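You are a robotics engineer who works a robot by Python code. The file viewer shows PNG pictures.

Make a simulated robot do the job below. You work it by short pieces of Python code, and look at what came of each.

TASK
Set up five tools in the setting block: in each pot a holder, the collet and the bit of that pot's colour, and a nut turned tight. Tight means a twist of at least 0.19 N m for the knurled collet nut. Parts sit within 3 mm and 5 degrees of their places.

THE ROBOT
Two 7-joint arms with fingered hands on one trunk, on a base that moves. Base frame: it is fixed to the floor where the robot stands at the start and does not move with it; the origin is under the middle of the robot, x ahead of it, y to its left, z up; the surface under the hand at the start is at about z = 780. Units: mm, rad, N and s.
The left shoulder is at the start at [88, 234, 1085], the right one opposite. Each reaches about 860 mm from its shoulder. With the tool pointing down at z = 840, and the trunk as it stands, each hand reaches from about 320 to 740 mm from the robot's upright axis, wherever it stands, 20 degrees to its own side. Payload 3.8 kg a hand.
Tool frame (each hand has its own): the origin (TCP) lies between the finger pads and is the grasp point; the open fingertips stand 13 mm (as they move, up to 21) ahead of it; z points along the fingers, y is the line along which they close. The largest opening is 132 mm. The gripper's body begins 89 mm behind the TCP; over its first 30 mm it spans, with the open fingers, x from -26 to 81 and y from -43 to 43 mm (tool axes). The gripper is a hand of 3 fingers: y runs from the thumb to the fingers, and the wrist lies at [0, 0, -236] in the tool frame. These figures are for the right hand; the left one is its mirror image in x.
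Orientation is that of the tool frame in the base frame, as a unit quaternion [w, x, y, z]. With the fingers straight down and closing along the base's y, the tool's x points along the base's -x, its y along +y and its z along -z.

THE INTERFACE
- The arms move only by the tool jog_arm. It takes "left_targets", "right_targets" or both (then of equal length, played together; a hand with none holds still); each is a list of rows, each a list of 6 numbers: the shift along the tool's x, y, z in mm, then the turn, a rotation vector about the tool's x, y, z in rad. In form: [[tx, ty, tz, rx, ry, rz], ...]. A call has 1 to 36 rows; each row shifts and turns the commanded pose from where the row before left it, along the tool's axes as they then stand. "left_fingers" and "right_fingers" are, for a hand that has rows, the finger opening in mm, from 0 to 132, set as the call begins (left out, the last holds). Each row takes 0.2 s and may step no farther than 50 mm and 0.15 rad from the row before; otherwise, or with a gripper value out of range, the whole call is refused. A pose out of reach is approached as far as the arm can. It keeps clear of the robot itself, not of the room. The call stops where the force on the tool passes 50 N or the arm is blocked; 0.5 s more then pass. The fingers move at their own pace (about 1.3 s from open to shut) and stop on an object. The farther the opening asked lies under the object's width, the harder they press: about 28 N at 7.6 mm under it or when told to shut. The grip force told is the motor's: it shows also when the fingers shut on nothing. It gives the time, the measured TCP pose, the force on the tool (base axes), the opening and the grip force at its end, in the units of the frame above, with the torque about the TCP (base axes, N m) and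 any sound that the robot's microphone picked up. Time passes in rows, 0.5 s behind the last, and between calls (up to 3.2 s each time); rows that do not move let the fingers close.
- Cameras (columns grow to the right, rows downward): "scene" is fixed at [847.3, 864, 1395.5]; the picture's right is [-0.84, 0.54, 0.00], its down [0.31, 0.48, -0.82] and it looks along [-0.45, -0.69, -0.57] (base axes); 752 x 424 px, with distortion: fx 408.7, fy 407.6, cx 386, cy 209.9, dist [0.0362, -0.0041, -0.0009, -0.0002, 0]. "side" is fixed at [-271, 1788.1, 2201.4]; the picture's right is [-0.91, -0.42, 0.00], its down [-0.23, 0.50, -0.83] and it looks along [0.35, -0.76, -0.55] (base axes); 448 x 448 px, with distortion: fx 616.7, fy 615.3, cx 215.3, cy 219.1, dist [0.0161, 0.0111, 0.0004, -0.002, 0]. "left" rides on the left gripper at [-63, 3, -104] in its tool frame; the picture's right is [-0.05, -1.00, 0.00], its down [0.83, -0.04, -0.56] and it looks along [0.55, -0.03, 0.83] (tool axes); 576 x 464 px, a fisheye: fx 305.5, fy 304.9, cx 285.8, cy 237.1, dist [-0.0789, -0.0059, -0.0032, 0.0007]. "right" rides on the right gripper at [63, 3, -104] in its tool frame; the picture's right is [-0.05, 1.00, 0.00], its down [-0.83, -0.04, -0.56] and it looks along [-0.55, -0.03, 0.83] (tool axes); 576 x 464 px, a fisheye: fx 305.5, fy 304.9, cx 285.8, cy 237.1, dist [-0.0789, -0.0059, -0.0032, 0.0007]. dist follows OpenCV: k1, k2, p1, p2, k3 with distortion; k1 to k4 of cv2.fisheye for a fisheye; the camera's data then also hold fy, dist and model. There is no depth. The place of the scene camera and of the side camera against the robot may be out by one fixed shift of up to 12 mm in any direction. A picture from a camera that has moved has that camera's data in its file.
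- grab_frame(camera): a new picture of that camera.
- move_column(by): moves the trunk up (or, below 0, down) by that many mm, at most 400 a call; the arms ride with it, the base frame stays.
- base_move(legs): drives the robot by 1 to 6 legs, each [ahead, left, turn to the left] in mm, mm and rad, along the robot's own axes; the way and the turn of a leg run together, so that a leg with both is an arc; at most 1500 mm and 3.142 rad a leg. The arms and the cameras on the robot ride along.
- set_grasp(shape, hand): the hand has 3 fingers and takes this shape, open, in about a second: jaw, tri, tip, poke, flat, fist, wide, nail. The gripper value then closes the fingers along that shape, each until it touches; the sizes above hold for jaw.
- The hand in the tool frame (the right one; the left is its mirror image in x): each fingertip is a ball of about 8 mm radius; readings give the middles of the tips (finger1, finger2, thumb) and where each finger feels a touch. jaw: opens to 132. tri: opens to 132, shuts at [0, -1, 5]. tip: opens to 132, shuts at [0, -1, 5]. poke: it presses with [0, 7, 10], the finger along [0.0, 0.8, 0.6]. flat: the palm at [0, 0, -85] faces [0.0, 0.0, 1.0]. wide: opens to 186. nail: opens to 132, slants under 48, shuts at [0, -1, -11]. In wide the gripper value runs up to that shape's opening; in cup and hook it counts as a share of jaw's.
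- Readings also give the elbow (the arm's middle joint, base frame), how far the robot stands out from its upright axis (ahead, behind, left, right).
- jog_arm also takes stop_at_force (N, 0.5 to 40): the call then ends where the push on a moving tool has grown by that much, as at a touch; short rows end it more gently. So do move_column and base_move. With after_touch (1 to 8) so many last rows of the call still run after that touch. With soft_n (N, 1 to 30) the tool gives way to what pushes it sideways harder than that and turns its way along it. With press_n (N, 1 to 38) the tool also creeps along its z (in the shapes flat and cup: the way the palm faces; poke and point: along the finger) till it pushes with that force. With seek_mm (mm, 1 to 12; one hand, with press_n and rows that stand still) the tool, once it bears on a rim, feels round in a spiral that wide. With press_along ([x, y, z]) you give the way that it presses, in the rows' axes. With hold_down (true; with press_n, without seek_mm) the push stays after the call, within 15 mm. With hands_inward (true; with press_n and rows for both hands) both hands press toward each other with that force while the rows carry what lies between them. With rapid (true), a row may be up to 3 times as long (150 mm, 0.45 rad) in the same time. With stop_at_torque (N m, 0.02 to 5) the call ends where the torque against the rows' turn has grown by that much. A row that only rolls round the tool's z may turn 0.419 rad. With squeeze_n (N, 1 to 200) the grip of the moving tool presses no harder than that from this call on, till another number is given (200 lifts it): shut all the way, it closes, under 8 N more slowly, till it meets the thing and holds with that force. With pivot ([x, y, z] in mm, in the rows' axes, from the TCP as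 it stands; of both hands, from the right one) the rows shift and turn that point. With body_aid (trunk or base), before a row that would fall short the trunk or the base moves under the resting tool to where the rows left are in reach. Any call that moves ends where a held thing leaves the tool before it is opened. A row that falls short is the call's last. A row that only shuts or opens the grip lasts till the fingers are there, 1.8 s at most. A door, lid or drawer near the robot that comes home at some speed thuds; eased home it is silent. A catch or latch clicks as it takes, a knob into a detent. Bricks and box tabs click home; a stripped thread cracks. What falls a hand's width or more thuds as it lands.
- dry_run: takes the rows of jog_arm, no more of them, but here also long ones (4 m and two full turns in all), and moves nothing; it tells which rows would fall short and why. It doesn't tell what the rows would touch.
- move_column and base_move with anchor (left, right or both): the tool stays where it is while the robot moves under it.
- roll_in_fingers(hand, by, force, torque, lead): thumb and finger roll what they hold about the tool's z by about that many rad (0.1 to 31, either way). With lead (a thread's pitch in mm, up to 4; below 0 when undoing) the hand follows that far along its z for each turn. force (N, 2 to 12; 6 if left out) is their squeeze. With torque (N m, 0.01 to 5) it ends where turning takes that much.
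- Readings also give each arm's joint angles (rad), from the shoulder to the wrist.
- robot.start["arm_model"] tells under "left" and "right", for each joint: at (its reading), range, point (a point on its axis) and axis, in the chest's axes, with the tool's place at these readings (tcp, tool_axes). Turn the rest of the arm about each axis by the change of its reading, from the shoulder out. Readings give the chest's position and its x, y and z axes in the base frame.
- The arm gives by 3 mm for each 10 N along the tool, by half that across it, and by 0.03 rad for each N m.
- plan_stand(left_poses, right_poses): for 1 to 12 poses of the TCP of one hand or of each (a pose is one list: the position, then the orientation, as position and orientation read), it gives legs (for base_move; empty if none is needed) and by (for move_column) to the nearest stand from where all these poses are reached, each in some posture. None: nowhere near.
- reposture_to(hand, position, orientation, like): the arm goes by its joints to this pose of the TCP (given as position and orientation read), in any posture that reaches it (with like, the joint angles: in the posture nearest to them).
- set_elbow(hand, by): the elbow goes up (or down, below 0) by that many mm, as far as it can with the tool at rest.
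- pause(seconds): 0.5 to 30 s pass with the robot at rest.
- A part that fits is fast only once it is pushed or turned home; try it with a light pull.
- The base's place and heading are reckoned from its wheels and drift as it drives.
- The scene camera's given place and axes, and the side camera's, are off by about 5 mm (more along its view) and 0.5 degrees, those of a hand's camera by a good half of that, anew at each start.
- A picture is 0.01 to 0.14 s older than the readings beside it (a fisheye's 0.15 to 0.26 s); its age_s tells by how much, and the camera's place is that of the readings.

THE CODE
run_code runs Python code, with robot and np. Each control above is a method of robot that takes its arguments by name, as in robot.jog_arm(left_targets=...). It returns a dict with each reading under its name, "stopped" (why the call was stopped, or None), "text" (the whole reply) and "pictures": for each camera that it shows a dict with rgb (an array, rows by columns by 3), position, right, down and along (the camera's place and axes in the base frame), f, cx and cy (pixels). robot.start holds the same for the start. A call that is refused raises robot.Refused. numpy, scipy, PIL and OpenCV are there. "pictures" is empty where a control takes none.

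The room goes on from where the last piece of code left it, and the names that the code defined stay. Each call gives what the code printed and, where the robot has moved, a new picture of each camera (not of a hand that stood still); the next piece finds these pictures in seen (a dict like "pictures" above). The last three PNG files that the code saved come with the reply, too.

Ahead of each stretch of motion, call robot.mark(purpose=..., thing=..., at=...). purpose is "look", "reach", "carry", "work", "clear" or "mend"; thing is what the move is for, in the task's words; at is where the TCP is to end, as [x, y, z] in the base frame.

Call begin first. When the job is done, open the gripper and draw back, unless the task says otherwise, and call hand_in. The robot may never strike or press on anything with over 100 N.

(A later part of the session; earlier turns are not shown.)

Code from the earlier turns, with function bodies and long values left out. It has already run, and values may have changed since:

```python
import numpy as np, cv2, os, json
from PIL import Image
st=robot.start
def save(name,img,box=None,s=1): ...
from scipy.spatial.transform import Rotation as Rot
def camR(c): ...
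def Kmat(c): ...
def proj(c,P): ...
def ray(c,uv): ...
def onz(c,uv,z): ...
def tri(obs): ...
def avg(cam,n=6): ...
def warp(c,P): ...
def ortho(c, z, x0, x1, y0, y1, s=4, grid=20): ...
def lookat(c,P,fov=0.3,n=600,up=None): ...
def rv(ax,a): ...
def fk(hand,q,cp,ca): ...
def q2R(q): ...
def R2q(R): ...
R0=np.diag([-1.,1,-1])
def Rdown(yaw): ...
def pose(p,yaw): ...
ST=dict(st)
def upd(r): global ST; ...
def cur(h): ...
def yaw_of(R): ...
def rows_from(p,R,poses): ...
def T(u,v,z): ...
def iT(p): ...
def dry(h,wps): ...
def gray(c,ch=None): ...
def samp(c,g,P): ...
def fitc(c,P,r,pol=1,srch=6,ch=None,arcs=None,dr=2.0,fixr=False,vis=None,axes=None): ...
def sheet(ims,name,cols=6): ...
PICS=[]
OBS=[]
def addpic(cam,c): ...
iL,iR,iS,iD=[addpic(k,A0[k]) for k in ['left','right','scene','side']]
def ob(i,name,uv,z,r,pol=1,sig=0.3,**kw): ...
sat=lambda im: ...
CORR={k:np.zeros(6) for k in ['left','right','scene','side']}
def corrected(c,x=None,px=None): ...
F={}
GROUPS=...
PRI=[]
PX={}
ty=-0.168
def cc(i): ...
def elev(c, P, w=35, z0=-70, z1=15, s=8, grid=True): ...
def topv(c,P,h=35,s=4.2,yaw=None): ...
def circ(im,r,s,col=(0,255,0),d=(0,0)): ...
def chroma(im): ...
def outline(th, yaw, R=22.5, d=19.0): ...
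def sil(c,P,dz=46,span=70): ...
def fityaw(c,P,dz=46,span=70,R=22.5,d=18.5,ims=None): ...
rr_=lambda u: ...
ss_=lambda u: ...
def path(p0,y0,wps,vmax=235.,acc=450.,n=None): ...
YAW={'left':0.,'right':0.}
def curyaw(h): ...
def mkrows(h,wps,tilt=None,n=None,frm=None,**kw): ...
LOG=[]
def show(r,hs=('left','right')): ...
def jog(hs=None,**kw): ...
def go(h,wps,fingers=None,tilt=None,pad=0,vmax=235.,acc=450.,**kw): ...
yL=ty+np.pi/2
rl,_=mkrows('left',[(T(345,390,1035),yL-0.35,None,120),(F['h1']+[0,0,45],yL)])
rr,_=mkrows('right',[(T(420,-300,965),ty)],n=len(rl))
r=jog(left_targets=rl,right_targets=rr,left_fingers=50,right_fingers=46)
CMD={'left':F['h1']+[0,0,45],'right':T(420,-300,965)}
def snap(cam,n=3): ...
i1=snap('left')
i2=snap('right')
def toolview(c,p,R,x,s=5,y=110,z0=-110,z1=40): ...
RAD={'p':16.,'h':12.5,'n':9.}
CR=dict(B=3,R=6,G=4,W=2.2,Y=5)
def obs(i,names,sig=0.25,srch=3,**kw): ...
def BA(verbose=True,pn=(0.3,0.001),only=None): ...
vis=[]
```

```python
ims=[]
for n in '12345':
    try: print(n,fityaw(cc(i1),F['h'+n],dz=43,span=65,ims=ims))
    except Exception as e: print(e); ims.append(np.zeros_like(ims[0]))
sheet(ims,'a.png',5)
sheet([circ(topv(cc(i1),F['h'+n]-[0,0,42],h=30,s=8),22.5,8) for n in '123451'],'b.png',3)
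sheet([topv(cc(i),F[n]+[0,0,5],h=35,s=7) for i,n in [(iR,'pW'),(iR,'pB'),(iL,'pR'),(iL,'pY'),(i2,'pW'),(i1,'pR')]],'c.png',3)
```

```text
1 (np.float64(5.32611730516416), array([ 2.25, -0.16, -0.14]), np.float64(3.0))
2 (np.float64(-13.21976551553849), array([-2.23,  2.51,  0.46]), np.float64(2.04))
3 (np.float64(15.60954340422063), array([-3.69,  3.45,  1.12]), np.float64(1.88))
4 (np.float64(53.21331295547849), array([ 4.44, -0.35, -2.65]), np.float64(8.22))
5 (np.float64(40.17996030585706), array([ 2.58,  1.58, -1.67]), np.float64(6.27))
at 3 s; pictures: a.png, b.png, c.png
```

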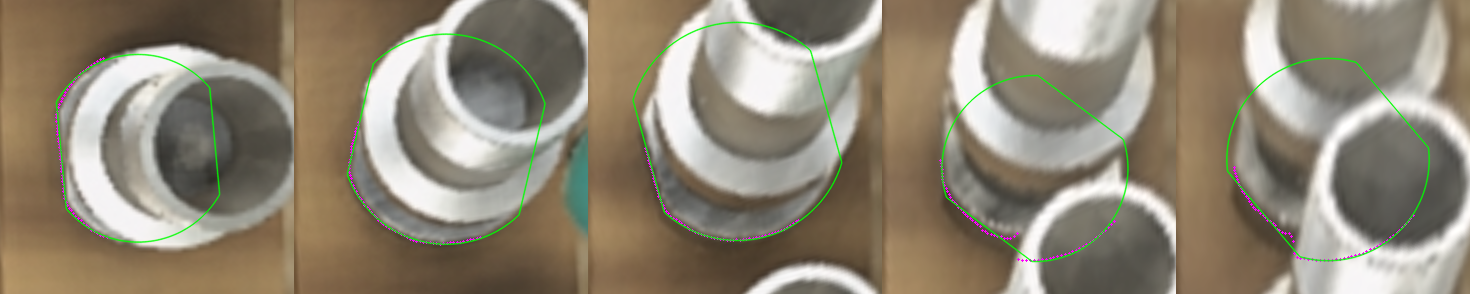

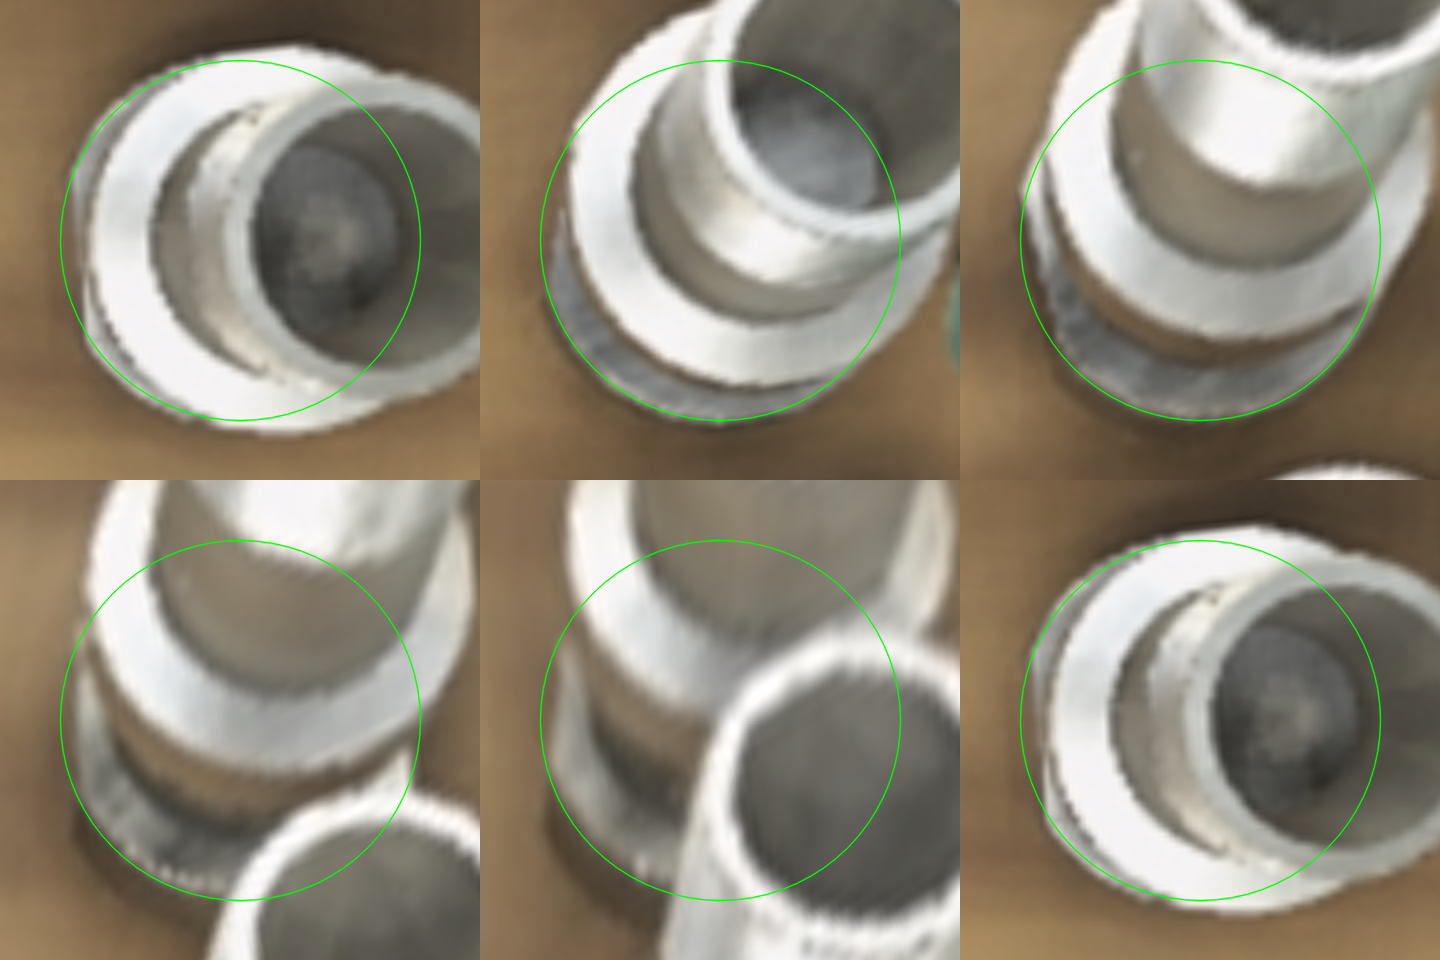

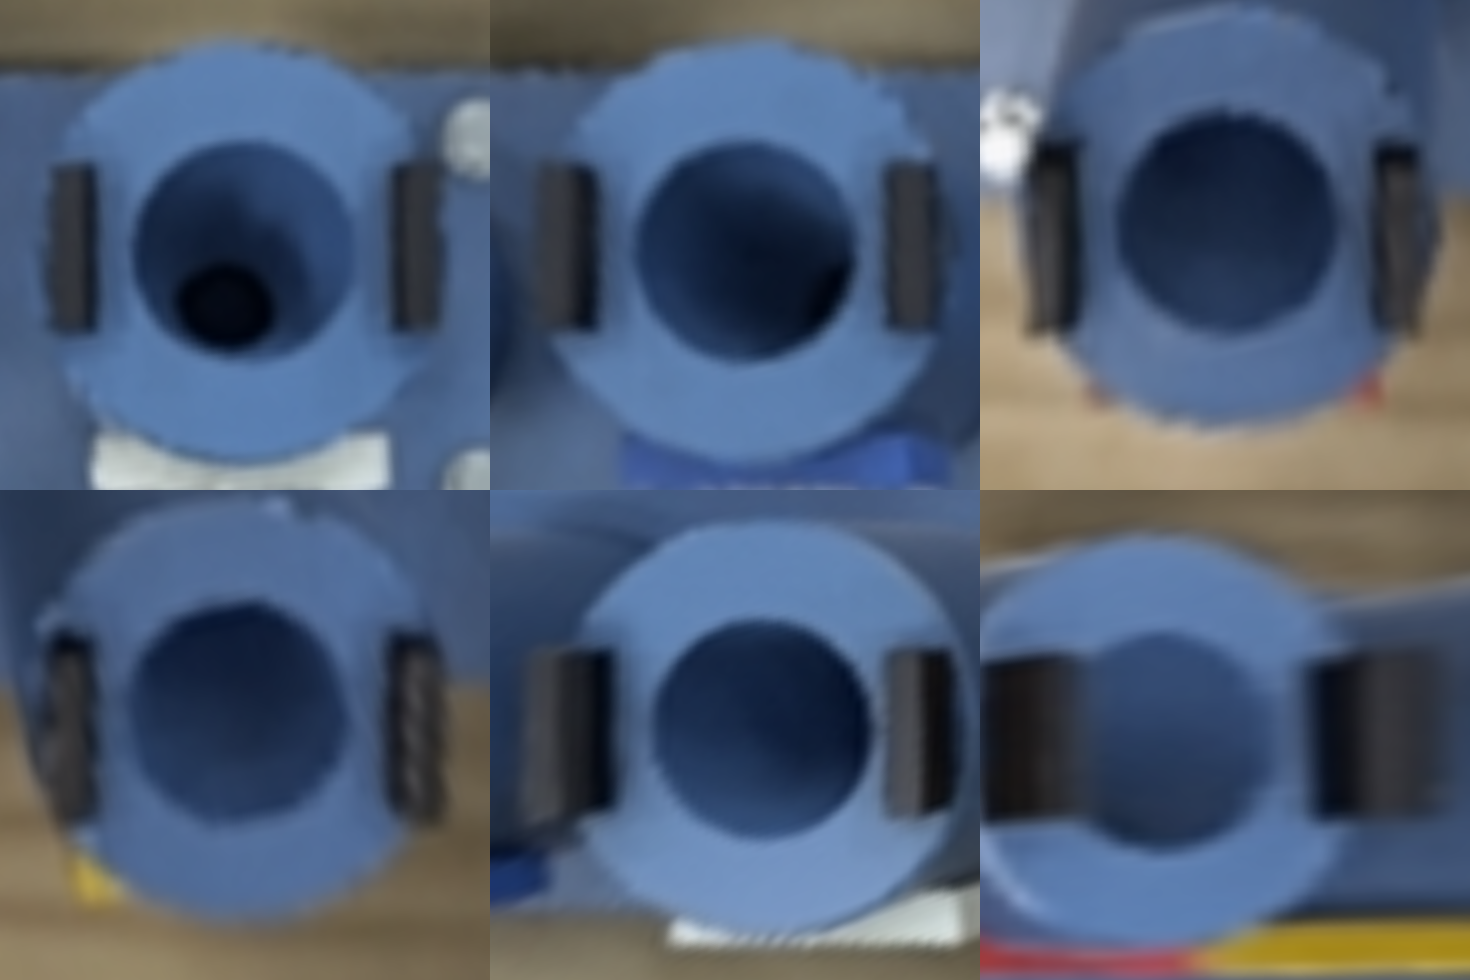

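```python
def close(h,w=0,**kw):
    return jog(**{h+'_targets':[[0.]*6],h+'_fingers':w},**kw)
def grasp_pt(h,P,yaw,off=1.0): return np.array(P)-off*Rdown(yaw)[:,1]
g=grasp_pt('left',F['h1']-[0,0,7],yL)
go('left',[(g,yL,110)],fingers=44)
r=close('left',0,squeeze_n=25)
```

```text
t=4.3 stop=None
 left p=[381.5 431.2 892.3] uv=[304.03 488.92] yaw-ty=90.0 tilt=[-2.82  0.24] F=[-0.8, -0.5, 0.2] M=[-0.01, 0.01, -0.01] w=43.9 gf=0.0
   tips=[[-12.0, 29.7, 5.5], [12.0, 30.0, 5.2], [0.1, -31.0, 3.8]] q=[1.85, 2.03, -1.433, 2.11, -1.325, 1.403, 0.323]
  | left joints allow a turn about the tool's z of: [3.316, -2.618]
t=5.8 stop=None
 left p=[381.1 431.5 892.1] uv=[303.58 489.15] yaw-ty=90.0 tilt=[-1.53 -1.29] F=[-0.8, 0.7, -0.4] M=[0.02, 0.01, 0.02] w=25.5 gf=14.0
   tips=[[-13.1, 14.1, 5.6], [12.6, 18.0, 4.9], [-0.9, -23.3, 3.4]] q=[1.85, 2.032, -1.435, 2.112, -1.325, 1.403, 0.323]
  | left_mean force: [-0.09, 0.3, -0.09]
  | left_touch: [[-8.5, 9.6, 5.8], [8.7, 13.1, 5.0], [1.7, -17.3, 4.4]]
  | right_mean force: [0.07, 0.09, 0.04]
  | left joints allow a turn about the tool's z of: [3.316, -2.618]
at 6 s; pictures: scene, left, side
```

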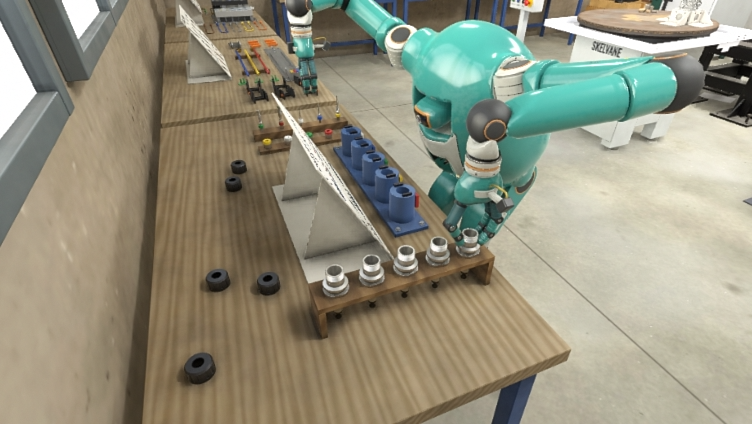

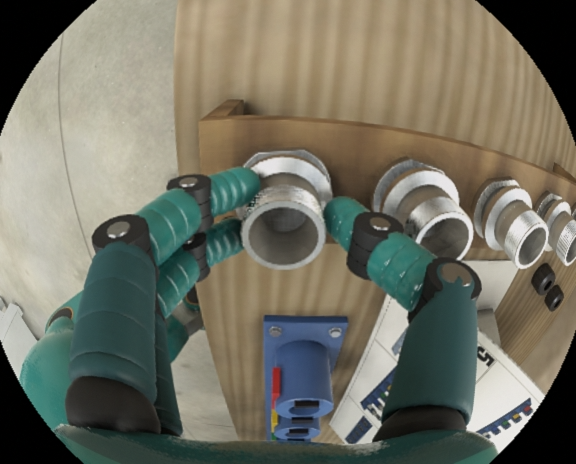

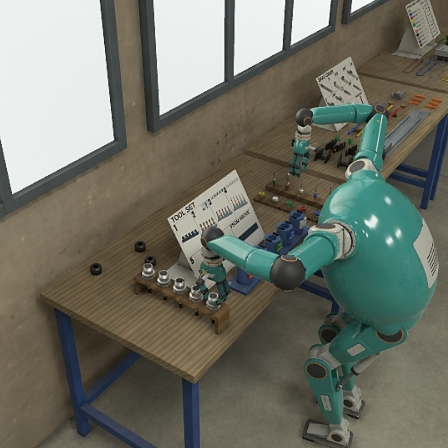

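```python
MOUNT={'left':(np.array([-62.2,4.0,-103.9]),Rot.from_rotvec(np.array([-452.5,476.2,-1571.3])*1e-3).as_matrix()),
       'right':(np.array([62.2,4.0,-103.9]),Rot.from_rotvec(np.array([-452.5,-476.2,1571.3])*1e-3).as_matrix())}
def tcp_of(c):
    t,Rm=MOUNT[c['cam']]; R=camR(c)@Rm.T; return np.array(c['position'])-R@t,R
i3=snap('left'); print(iT(tcp_of(PICS[i3])[0]))
vis=[]
obs(i3,['h2','h3','h4']); obs(i3,['pR'],sig=0.6); obs(i3,['n3'],sig=0.6)
BA(only=[i1,i3])
c=cc(i3); p,R=tcp_of(PICS[i3])
top=fitc(c,F['h1'],12.7,1,srch=4,vis=vis); print('top',iT(top[0]),top[1],R.T@(top[0]-p))
fl=fitc(c,F['h1']-[0,0,28],22.3,-1,srch=3,arcs=[(30,130)],vis=vis,fixr=True); print('flange',iT(fl[0]),fl[1])
sheet(vis,'a.png')
print(fityaw(c,F['h1'],dz=43,span=55,ims=(ims:=[]))); 
sheet([circ(topv(c,F['h'+n]-[0,0,42],h=30,s=8),22.5,8) for n in '123'],'b.png',3)
```

```text
[306.01 491.19 892.67]
left h2 [ 2.5  -0.31  0.  ] 12.98 0.24
left h3 [ 3.46 -0.45  0.  ] 12.81 0.3
left h4 [ 3.76 -1.7   0.  ] 11.85 0.66
left pR [0.98 0.91 0.  ] 16.13 0.32
left n3 [ 3.17 -0.85  0.  ] 8.99 0.43
4 left h1(0.0,-0.1) h2(0.3,-0.1) h3(0.1,-0.1) h4(-0.1,0.3) h5(-0.1,0.2) pR(-0.1,-0.0) n3(-0.1,0.1) n4(-0.2,0.2) [ 0.63 -0.04  0.25 -0.4  -1.65 -1.09]
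6 left h2(-0.2,0.1) h3(-0.3,0.2) h4(0.5,-0.9) pR(0.1,0.4) n3(0.1,0.2) [-0.65  0.01 -0.3   0.01  1.2   0.54]
left [ 0.66  0.41  3.02 -1.88  2.15  5.35] [1.   1.32 1.59 2.32 1.85 1.97]
right [ 0.74  2.33 -1.84 -4.69  5.7  -9.62] [1.21 1.49 1.66 2.46 2.15 2.18]
cB[ 309.13 -266.5   815.71]±[1.2 1.1 2. ]
 cG[ 445.14 -266.12  815.7 ]±[1.3 1.2 2. ]
 cR[ 377.13 -266.21  815.71]±[1.2 1.1 2. ]
 cW[ 513.47 -266.14  815.72]±[1.4 1.2 2. ]
 cY[ 581.91 -266.13  815.71]±[1.5 1.3 2. ]
 h1[304.49 488.47 900.96]±[0.9 0.8 1.8]
 h2[372.57 489.11 900.96]±[1.  0.8 1.8]
 h3[440.57 489.59 900.96]±[1.1 0.9 1.8]
 h4[508.49 489.94 900.96]±[1.2 1.  1.8]
 h5[576.45 490.52 900.95]±[1.4 1.1 1.8]
 n1[708.64 -67.51 806.24]±[1.6 1.5 2. ]
 n2[ 683.99 -163.74  806.23]±[1.6 1.4 2. ]
 n3[682.62 362.38 806.24]±[1.6 1.4 2. ]
 n4[775.18 313.82 806.24]±[1.8 1.8 2. ]
 n5[815.29 512.83 806.24]±[2.1 2.  2. ]
 pB[338.77 -36.29 866.79]±[0.9 0.8 1.9]
 pG[338.2   58.75 866.79]±[0.8 0.7 1.9]
 pR[337.07 248.84 866.79]±[0.7 0.6 1.9]
 pW[ 339.34 -131.33  866.79]±[1.  1.  1.9]
 pY[337.63 153.79 866.79]±[0.7 0.6 1.9]

top [304.49 488.75 900.96] 12.813683498682046 [ 2.42  1.53 -8.29]
flange [304.47 488.21 872.96] 22.3
(np.float64(5.64135226310613), array([ 3.06, -0.9 , -0.03]), np.float64(2.32))
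at 6 s; pictures: a.png, b.png
```

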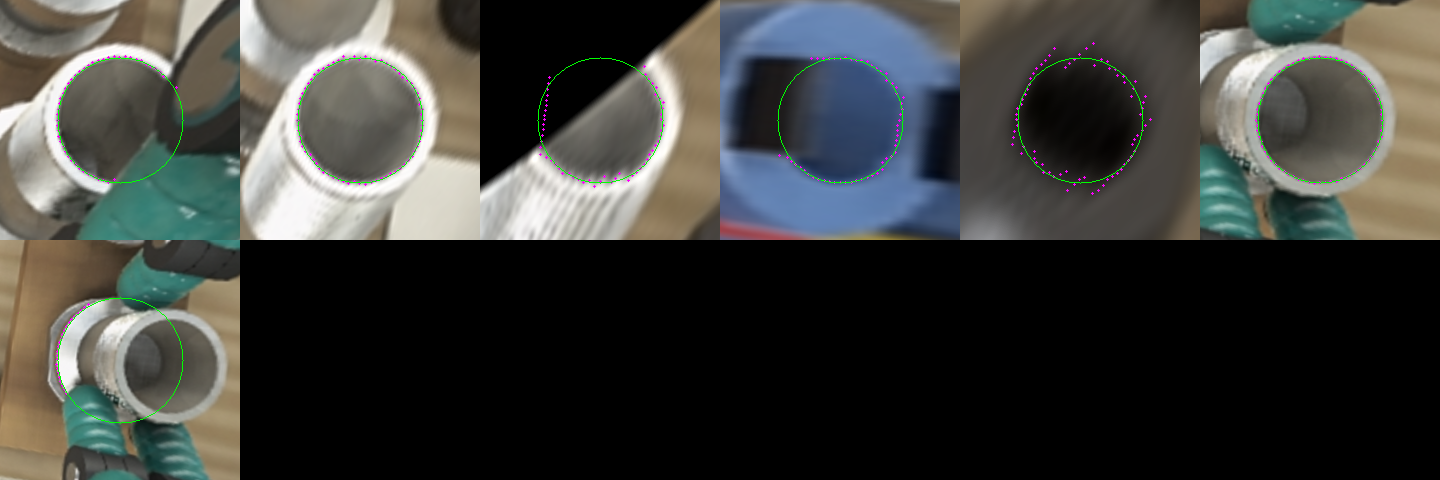

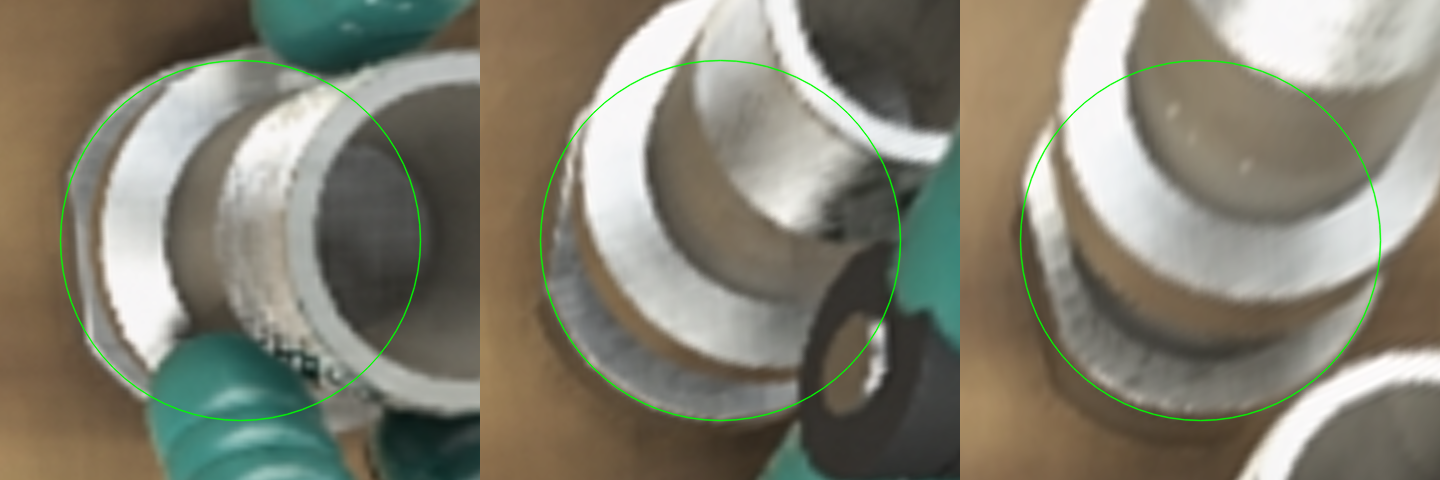

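```python
c=dict(seen['left']); c['cam']='left'; print('seen',iT(tcp_of(c)[0]),c['position'],c['age_s'])
print('i3',PICS[i3]['position'])
c=robot.grab_frame(camera='left')['pictures']['left']; print(c['position'],c['age_s'])
for kw,r in LOG: print(iT(np.array(r['left_position'])),iT(fk('left',r['left_joint angles'],r['chest position'],r['chest axes'])[0]),iT(np.array(r['right_position'])),iT(fk('right',r['right_joint angles'],r['chest position'],r['chest axes'])[0]),r['chest position'],r['robot x, y, heading'])
for i in (iL,i1,i3,iR,i2): 
    p,R=tcp_of(PICS[i]); print(iT(p),iT(np.array(PICS[i]['st'][PICS[i]['cam']+'_position'])),np.degrees(yaw_of(R)-ty),Rot.from_matrix(Rdown(yaw_of(R)).T@R).as_rotvec()*1e3)
print(LOG[-1][1]['text'])
```

```text
seen [306.01 491.19 892.67] [390.2 494.9 996.7] 0.228
i3 [390.2 494.9 996.7]
[390.2 494.9 996.7] 0.228
[305.47 489.98 945.7 ] [305.29 489.34 945.74] [ 422.43 -301.31  964.9 ] [ 422.61 -300.78  964.07] [41.4, 0.1, 1074.5] [-1.1, -1.8, -0.005]
[304.03 488.92 892.3 ] [305.44 489.11 892.94] [ 422.49 -301.09  964.8 ] [ 422.67 -300.3   963.8 ] [41.4, -0.0, 1074.5] [-1.1, -1.8, -0.005]
[303.58 489.15 892.1 ] [304.14 489.23 892.3 ] [ 422.38 -301.01  964.8 ] [ 422.59 -300.2   963.74] [41.3, 0.1, 1074.4] [-1.1, -1.8, -0.005]
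[ 472.87  208.71 1069.74] [ 473.4  209.1 1069.5] 9.700449546888787 [ 0.16 -1.    0.  ]
[305.39 490.01 945.62] [305.47 489.98 945.7 ] 90.05216052155855 [-1.87 -1.15  0.  ]
[306.01 491.19 892.67] [303.58 489.15 892.1 ] 90.15139369723877 [-1.   -1.96 -0.  ]
[ 354.6  -111.71 1050.54] [ 354.17 -111.14 1051.7 ] 9.562128920220566 [ 1.51 -2.21 -0.  ]
[ 422.76 -300.63  964.6 ] [ 422.43 -301.31  964.9 ] 0.05389327813646064 [-1.68  1.52  0.  ]
time_s: 5.8
left_position: [381.1, 431.5, 892.1]
left_orientation: [0.0, -0.645, 0.764, 0.001]
left_contact_force: [-0.8, 0.7, -0.4]
left_mean force: [-0.09, 0.3, -0.09]
left_moment: [0.02, 0.01, 0.02]
left_grip_width: 25.5
left_finger_force: 14.0
left_shape: jaw
left_fingertips: [[-13.1, 14.1, 5.6], [12.6, 18.0, 4.9], [-0.9, -23.3, 3.4]]
left_touch: [[-8.5, 9.6, 5.8], [8.7, 13.1, 5.0], [1.7, -17.3, 4.4]]
left_joint angles: [1.85, 2.032, -1.435, 2.112, -1.325, 1.403, 0.323]
left_elbow: [108.2, 543.2, 1174.5]
right_position: [366.1, -367.4, 964.8]
right_orientation: [-0.001, 0.086, 0.996, 0.001]
right_contact_force: [-0.2, -0.8, -0.6]
right_mean force: [0.07, 0.09, 0.04]
right_moment: [-0.01, 0.02, 0.02]
right_grip_width: 44.6
right_finger_force: 0.1
right_shape: jaw
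right_fingertips: [[12.0, 29.7, 4.5], [-11.8, 29.5, 5.5], [0.4, -32.5, 3.9]]
right_joint angles: [1.513, 1.995, -0.794, 2.199, 1.995, -1.581, -0.7]
right_elbow: [120.7, -539.7, 1184.8]
left joints allow a turn about the tool's z of: [3.316, -2.618]
trunk travel left (down, up): [-375.0, 107.0]
robot x, y, heading: [-1.1, -1.8, -0.005]
stands out: [449.0, 280.0, 619.0, 616.0]
chest position: [41.3, 0.1, 1074.4]
chest axes: [[0.8932, 0.0, -0.4496], [-0.0001, 1.0, -0.0001], [0.4496, 0.0001, 0.8932]]
at 6 s; pictures: none, as the robot has not moved
```

```python
def go(h,wps,fingers=None,tilt=None,pad=0,vmax=235.,acc=450.,check=True,**kw):
    rows,y=mkrows(h,wps,tilt,vmax=vmax,acc=acc); rows+=[[0.]*6]*pad
    assert len(rows)<=36,len(rows)
    if check:
        t=robot.dry_run(**{h+'_targets':rows})['text']
        assert t.startswith('every row'),t
    if fingers is not None: kw[h+'_fingers']=fingers
    r=jog(**{h+'_targets':rows},**kw); YAW[h]=y; return r
p,R=cur('left')
yP=yL+np.radians(-5.2)
tgt=F['pW']-Rdown(yP)@np.array([2.4,0,0]); tgt[2]=935
robot.mark(purpose='carry',thing='holder to the white pot',at=[float(tgt[0]),float(tgt[1]),904.])
up=p.copy(); up[2]=1015; ov=tgt.copy(); ov[2]=1015
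r=go('left',[(p+[0,0,15],yL,50,5),(up,yL,170,38),(ov,yP,None,25),(tgt,yP,110)],pad=2)
```

```text
t=10.9 stop=None
 left p=[ 315.  -183.7  937.4] uv=[ 341.28 -128.44] yaw-ty=85.1 tilt=[-7.19 -0.51] F=[0.6, -0.2, -4.5] M=[0.03, 0.03, -0.02] w=22.9 gf=25.1
   tips=[[-11.2, 12.5, 4.9], [12.6, 18.0, 4.9], [-0.5, -22.1, 3.0]] q=[2.452, 0.23, -1.4, 1.56, -1.197, 1.442, 1.573]
  | left_mean force: [-0.01, 0.09, -4.81]
  | left_touch: [[-8.4, 7.4, 5.2], [9.9, 12.8, 5.3], [1.8, -15.7, 2.9]]
  | right_mean force: [-0.15, 0.01, -0.25]
  | left joints allow a turn about the tool's z of: [4.538, -1.745]
at 11 s; pictures: scene, left, side
```

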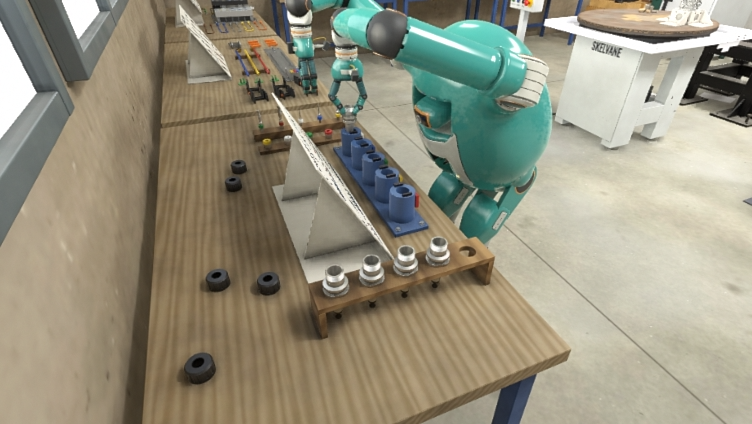

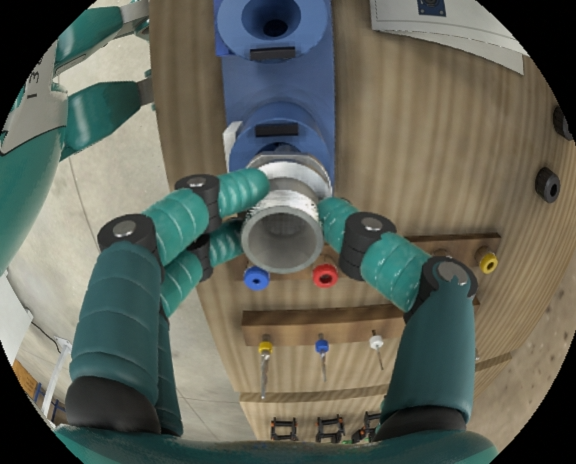

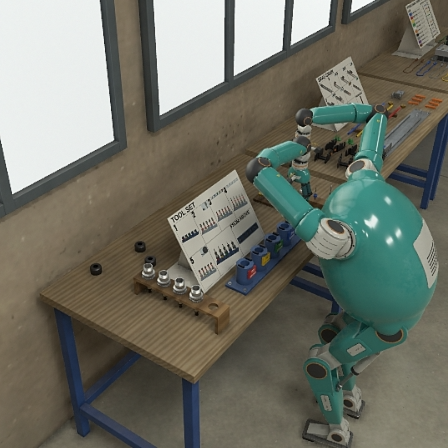

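```python
OBS[:]=[o for o in OBS if not(o[0]==i3 and o[1]=='h4')]
i4=snap('left'); i5=snap('right'); print(iT(tcp_of(PICS[i4])[0]),iT(tcp_of(PICS[i5])[0]))
vis=[]
obs(i4,['pB']); obs(i4,['cB','cR','cY'],sig=0.4); obs(i4,['n2'],sig=0.5)
BA(only=[i4],pn=(0.6,0.0015))
c=cc(i4); p,R=tcp_of(PICS[i4]); p=p+PX[i4][:3]
top=fitc(c,p+R@[2.4,1,-8.3],12.8,1,srch=4,vis=vis); print('top',iT(top[0]),top[1],R.T@(top[0]-p))
fl=fitc(c,top[0]-[0,0,28],22.3,-1,srch=3,arcs=[(10,100)],vis=vis,fixr=True); print('flange',iT(fl[0]),fl[1])
sheet(vis,'a.png')
Image.fromarray(np.hstack([circ(topv(c,top[0]-[0,0,42],h=35,s=8),22.5,8),circ(topv(c,F['pW']+[0,0,5],h=35,s=8),22.5,8)])).save('b.png')
Image.fromarray(np.hstack([elev(cc(i5),F['pW'],w=45,z0=-50,z1=100,s=6),elev(corrected(dict(seen['scene'],cam='scene')),F['pW'],w=45,z0=-50,z1=100,s=6)])).save('c.png')
```

```text
[ 340.95 -128.33  936.86] [ 422.05 -300.78  964.34]
left pB [-2.26 -1.07  0.  ] 16.34 0.15
left cB [-3.1  -1.34  0.  ] 2.9 0.17
left cR [-2.61 -1.46  0.  ] 6.07 0.28
left cY [-1.9 -1.7  0. ] 5.33 0.28
left n2 [-1.76 -0.78  0.  ] 9.11 0.15
7 left pB(-0.0,-0.0) cB(0.4,0.0) cR(0.0,-0.0) cY(-0.1,-0.1) n2(-0.2,0.2) [ 0.24  0.11 -0.22  0.43 -0.2   0.47]
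left [ 1.93  0.15  2.98 -2.3  -0.16  7.53] [0.81 1.27 1.53 2.4  1.53 1.45]
right [-0.09  1.44 -2.53 -3.37  4.1  -6.83] [1.09 1.37 1.6  2.5  2.31 1.96]
cB[ 307.25 -267.28  815.51]±[0.9 1.  1.9]
 cG[ 443.44 -267.3   815.51]±[0.9 1.  1.9]
 cR[ 375.38 -267.2   815.52]±[0.9 1.  1.9]
 cW[ 511.78 -267.51  815.52]±[1.  1.  1.9]
 cY[ 580.21 -267.7   815.51]±[1.1 1.1 1.9]
 h1[305.39 488.53 900.65]±[0.8 0.8 1.8]
 h2[373.5  488.93 900.66]±[0.8 0.8 1.8]
 h3[441.59 489.27 900.67]±[0.9 0.8 1.8]
 h4[509.66 489.63 900.65]±[1.  0.9 1.8]
 h5[577.71 490.02 900.66]±[1.1 0.9 1.8]
 n1[708.02 -69.46 805.65]±[1.2 1.2 1.9]
 n2[ 682.95 -165.4   805.65]±[1.2 1.1 1.9]
 n3[683.42 360.96 805.65]±[1.3 1.3 1.9]
 n4[775.88 312.28 805.65]±[1.5 1.6 1.9]
 n5[816.63 511.47 805.65]±[1.7 1.7 1.9]
 pB[337.97 -37.01 866.67]±[0.8 0.7 1.8]
 pG[337.72  58.16 866.67]±[0.8 0.7 1.8]
 pR[337.24 248.49 866.67]±[0.8 0.7 1.8]
 pW[ 338.21 -132.17  866.67]±[0.8 0.8 1.8]
 pY[337.48 153.32 866.67]±[0.8 0.7 1.8]

top [ 340.66 -132.38  944.94] 12.743782861854726 [ 4.22  0.17 -8.3 ]
flange [ 340.94 -132.88  916.94] 22.3
at 11 s; pictures: a.png, b.png, c.png
```

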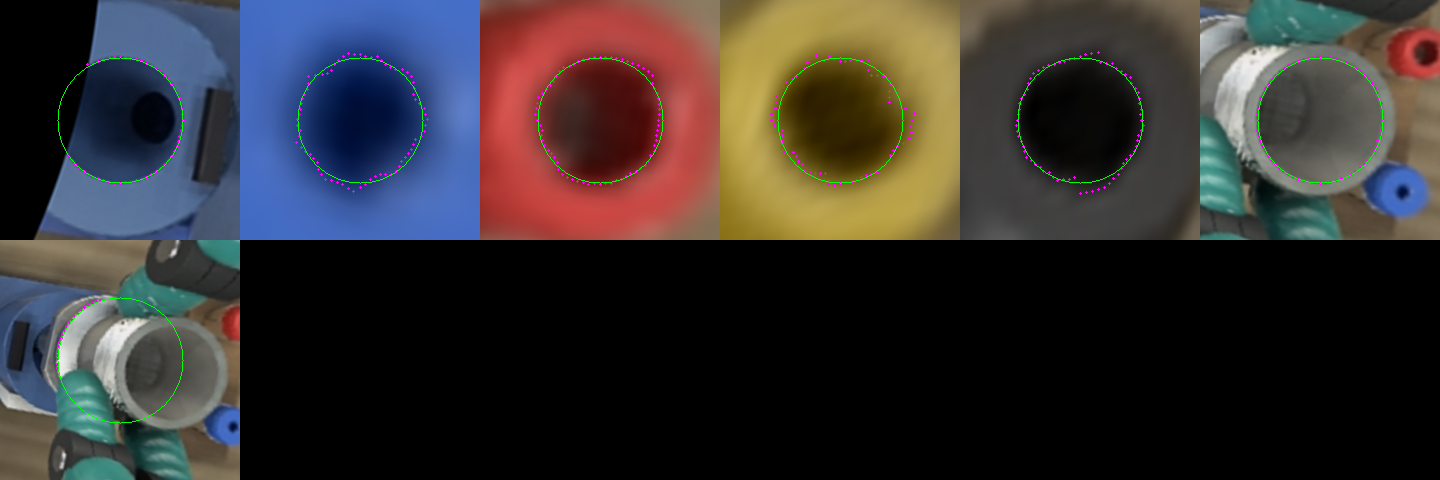

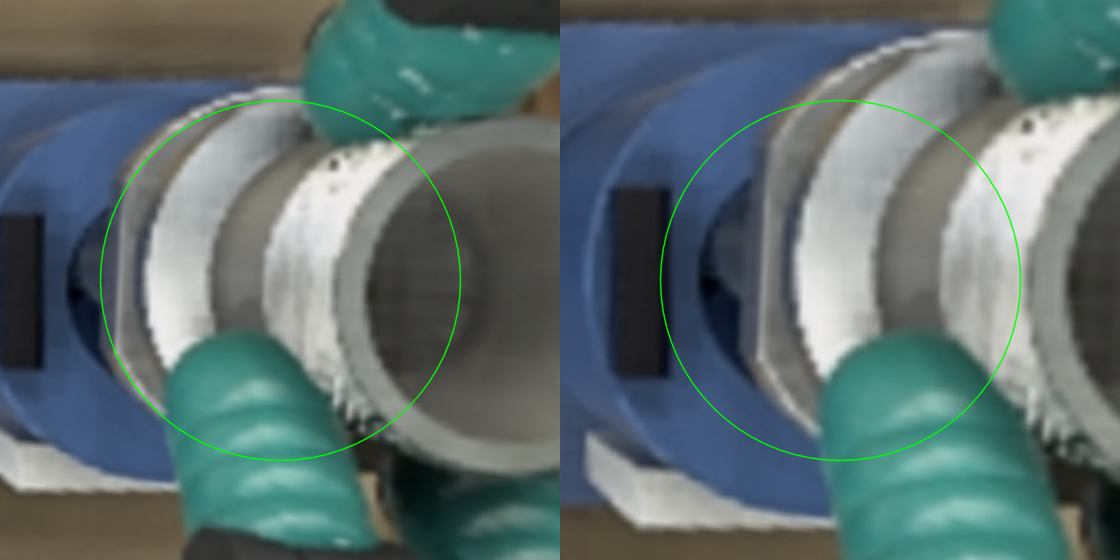

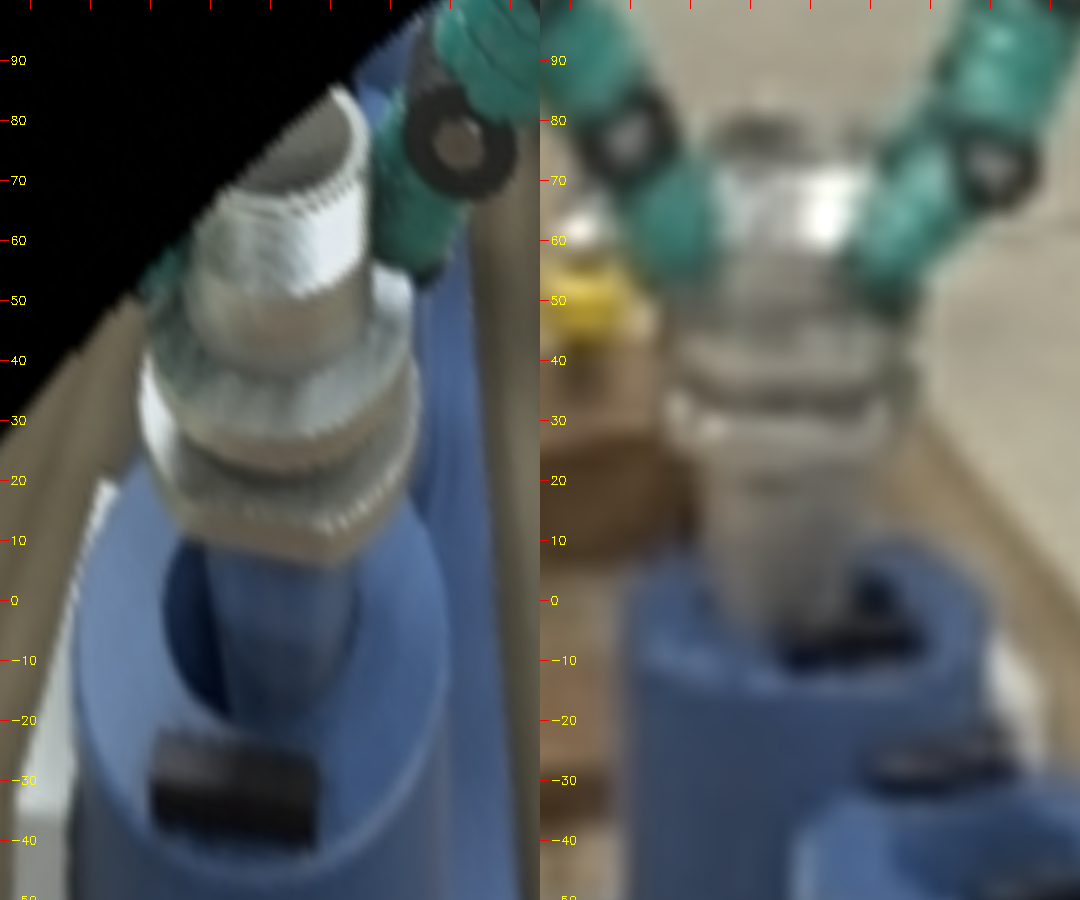

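```python
p,R=cur('left'); yP2=curyaw('left')+np.radians(1.6)
a=p+T(-3.0,0.4,-10); b=a.copy(); b[2]=897
r=go('left',[(a,yP2,40,4),(b,yP2,25)],stop_at_force=9)
```

```text
t=13.2 stop=stopped in row 8 (left hand): the force on the tool changed by as much as was asked; the commanded pose now lies on the row's line, as far along as the tool got
 left p=[ 309.9 -184.1  906. ] uv=[ 336.32 -129.69] yaw-ty=86.3 tilt=[7.19 0.58] F=[0.0, 2.4, -3.2] M=[0.03, 0.04, 0.0] w=22.9 gf=24.6
   tips=[[-11.2, 12.5, 4.9], [12.6, 18.0, 4.9], [-0.5, -22.1, 3.0]] q=[2.421, 0.213, -1.443, 1.604, -1.253, 1.381, 1.639]
  | left_touch: [[-7.8, 8.0, 5.2], [9.6, 12.2, 4.5], [1.6, -16.6, 3.6]]
  | left joints allow a turn about the tool's z of: [4.538, -1.745]
  | stopped in row 8 (left hand): the force on the tool changed by as much as was asked; the commanded pose now lies on the row's line, as far along as the tool got
at 13 s; pictures: scene, left, side
```

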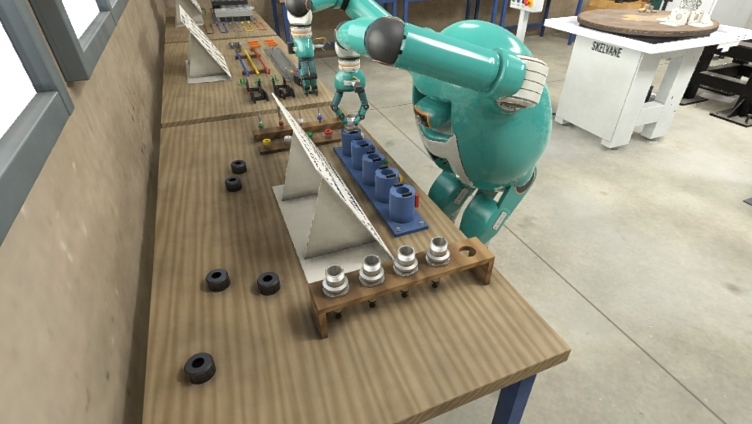

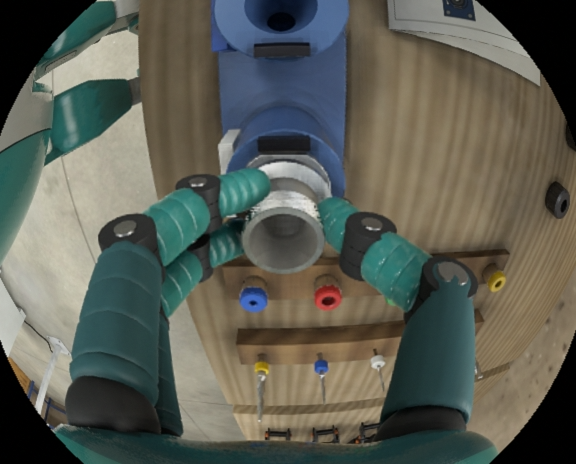

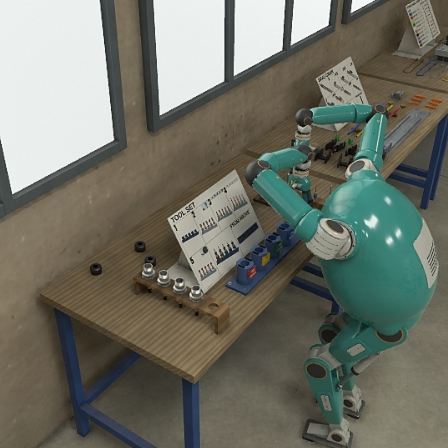

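```python
cR_=corrected(dict(avg('right',2),cam='right'),None,PX.get(i2)); i6=snap('left',2); print(iT(tcp_of(PICS[i6])[0]))
Image.fromarray(np.hstack([elev(cR_,F['pW'],w=45,z0=-50,z1=80,s=7),elev(cc(i6),F['pW'],w=45,z0=-80,z1=50,s=7)])).save('c.png')
```

```text
[ 337.51 -127.6   905.89]
at 13 s; pictures: c.png
```

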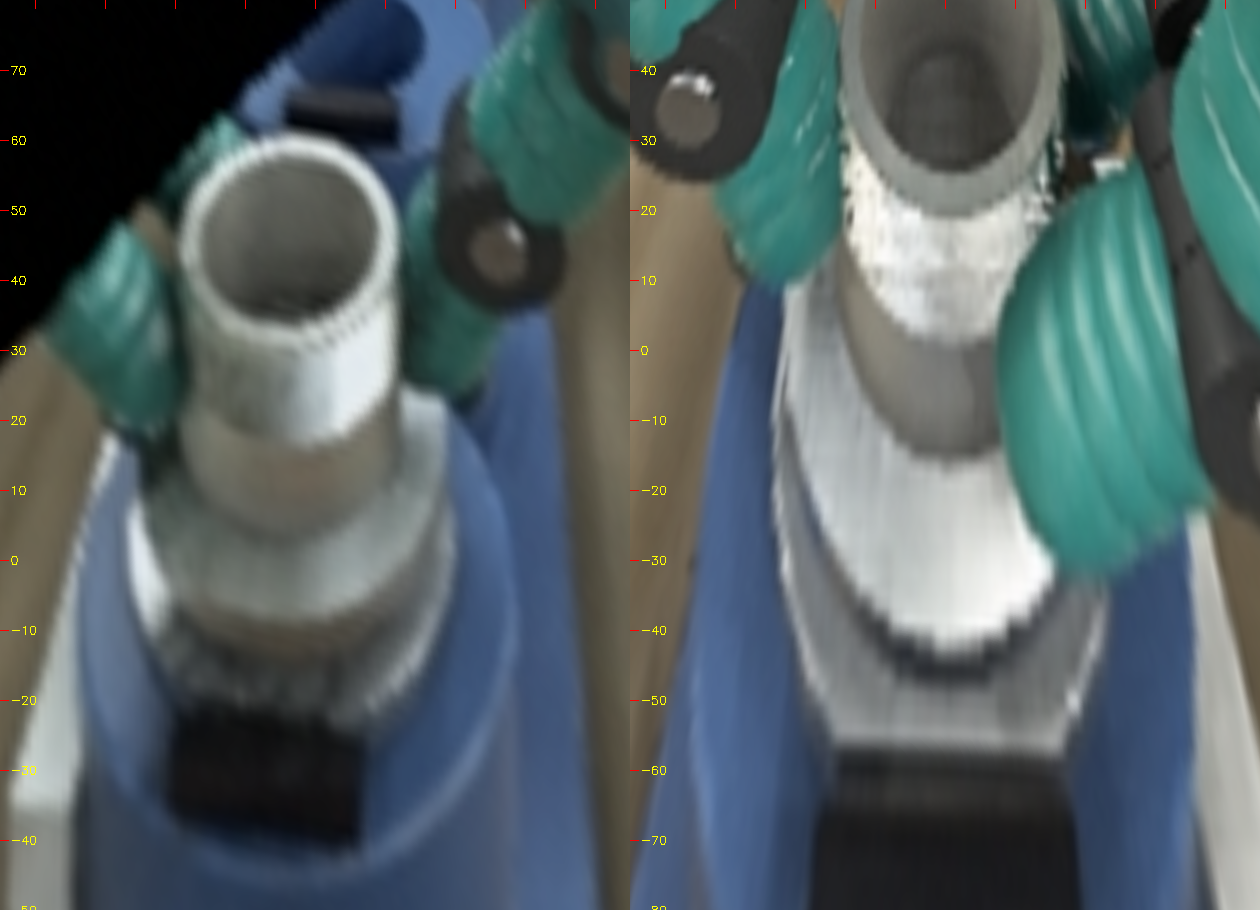

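```python
robot.mark(purpose='work',thing='press the holder home in the white pot',at=[310.,-184.,904.])
r=jog(left_targets=[[0.]*6]*3,press_n=8)
```

```text
t=14.0 stop=None
 left p=[ 309.2 -183.3  905.3] uv=[ 335.5  -129.02] yaw-ty=86.3 tilt=[7.19 0.58] F=[-0.1, 4.9, 2.4] M=[0.04, 0.07, 0.01] w=22.9 gf=25.5
   tips=[[-11.2, 12.5, 4.9], [12.6, 18.0, 4.9], [-0.5, -22.1, 3.0]] q=[2.417, 0.211, -1.445, 1.602, -1.253, 1.381, 1.637]
  | left_mean force: [-0.19, 4.73, 0.96]
  | left_touch: [[-7.5, 7.6, 5.0], [10.0, 12.5, 4.9], [2.7, -17.3, 3.4]]
  | right_mean force: [0.11, 0.0, 0.11]
  | left joints allow a turn about the tool's z of: [4.538, -1.745]
at 14 s; pictures: scene, side
```

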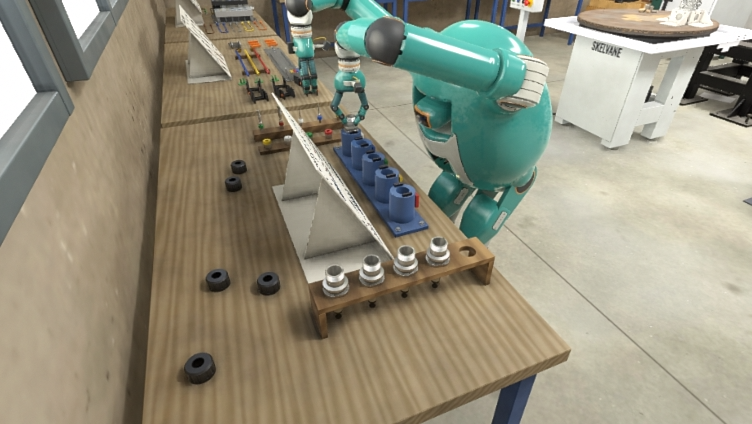

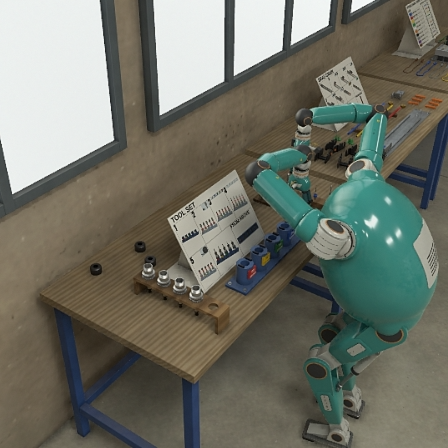

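```python
import re
PC={};RC={}
def track(kw,r,verbose=False):
    for h in('left','right'):
        rows=kw.get(h+'_targets')
        if rows is None: continue
        p,R=PC[h].copy(),RC[h].copy(); pm=np.array(r[h+'_position']); k=None
        if r['stopped']:
            m=re.search(r'row (\d+)',r['stopped']); k=int(m.group(1)) if m else None
        for j,row in enumerate(rows):
            d=R@np.array(row[:3]); w=np.array(row[3:])
            if k is not None and j==k-1:
                if np.linalg.norm(d)>1e-6 and 'torque' not in r['stopped']:
                    f=(pm-p)@d/(d@d); p=p+d*f; R=R@Rot.from_rotvec(w*np.clip(f,0,1)).as_matrix()
                else: p=pm.copy(); R=q2R(r[h+'_orientation'])
                break
            p=p+d; R=R@Rot.from_rotvec(w).as_matrix()
        if 'seek_mm' in kw or 'soft_n' in kw or (k is not None and 'after_touch' in kw): p=pm.copy()
        elif 'press_n' in kw: p=p+R[:,2]*((pm-p)@R[:,2])
        PC[h],RC[h]=p,R
        if verbose:
            print(' ',h,'cmd',iT(p),'meas-cmd',iT(pm-p),'rot',Rot.from_matrix(R.T@q2R(r[h+'_orientation'])).as_rotvec()*1e3,'cmd tilt',Rot.from_matrix(Rdown(yaw_of(R)).T@R).as_rotvec()[:2]*1e3)
PC={'left':T(473.0,208.9,1069.6),'right':T(354.7,-111.5,1050.9)}; RC={'left':R0.copy(),'right':R0.copy()}
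for kw,r in LOG: track(kw,r,True)
```

```text
left cmd [304.62 489.69 946.59] meas-cmd [ 0.85  0.29 -0.89] rot [ 0.78  0.35 -2.31] cmd tilt [-2.31 -1.64]
  right cmd [ 420.36 -300.39  964.13] meas-cmd [ 2.07 -0.92  0.77] rot [-1.99  2.18 -1.89] cmd tilt [0.33 1.97]
  left cmd [304.56 488.18 894.01] meas-cmd [-0.53  0.74 -1.71] rot [-2.04  0.58 -1.79] cmd tilt [-0.78 -0.34]
  left cmd [304.56 488.18 894.01] meas-cmd [-0.98  0.97 -1.91] rot [-0.75 -0.95 -1.79] cmd tilt [-0.78 -0.34]
  left cmd [ 339.4  -129.94  937.52] meas-cmd [ 1.88  1.49 -0.12] rot [-8.02 -1.36 -6.75] cmd tilt [0.83 0.88]
  left cmd [ 336.65 -129.58  906.  ] meas-cmd [-0.33 -0.11 -0.  ] rot [ 0.11 -0.96 -0.05] cmd tilt [7.08 1.54]
  left cmd [ 336.65 -129.58  905.31] meas-cmd [-1.16  0.57 -0.01] rot [ 0.11 -0.96 -0.05] cmd tilt [7.08 1.54]
at 14 s; pictures: none, as the robot has not moved
```

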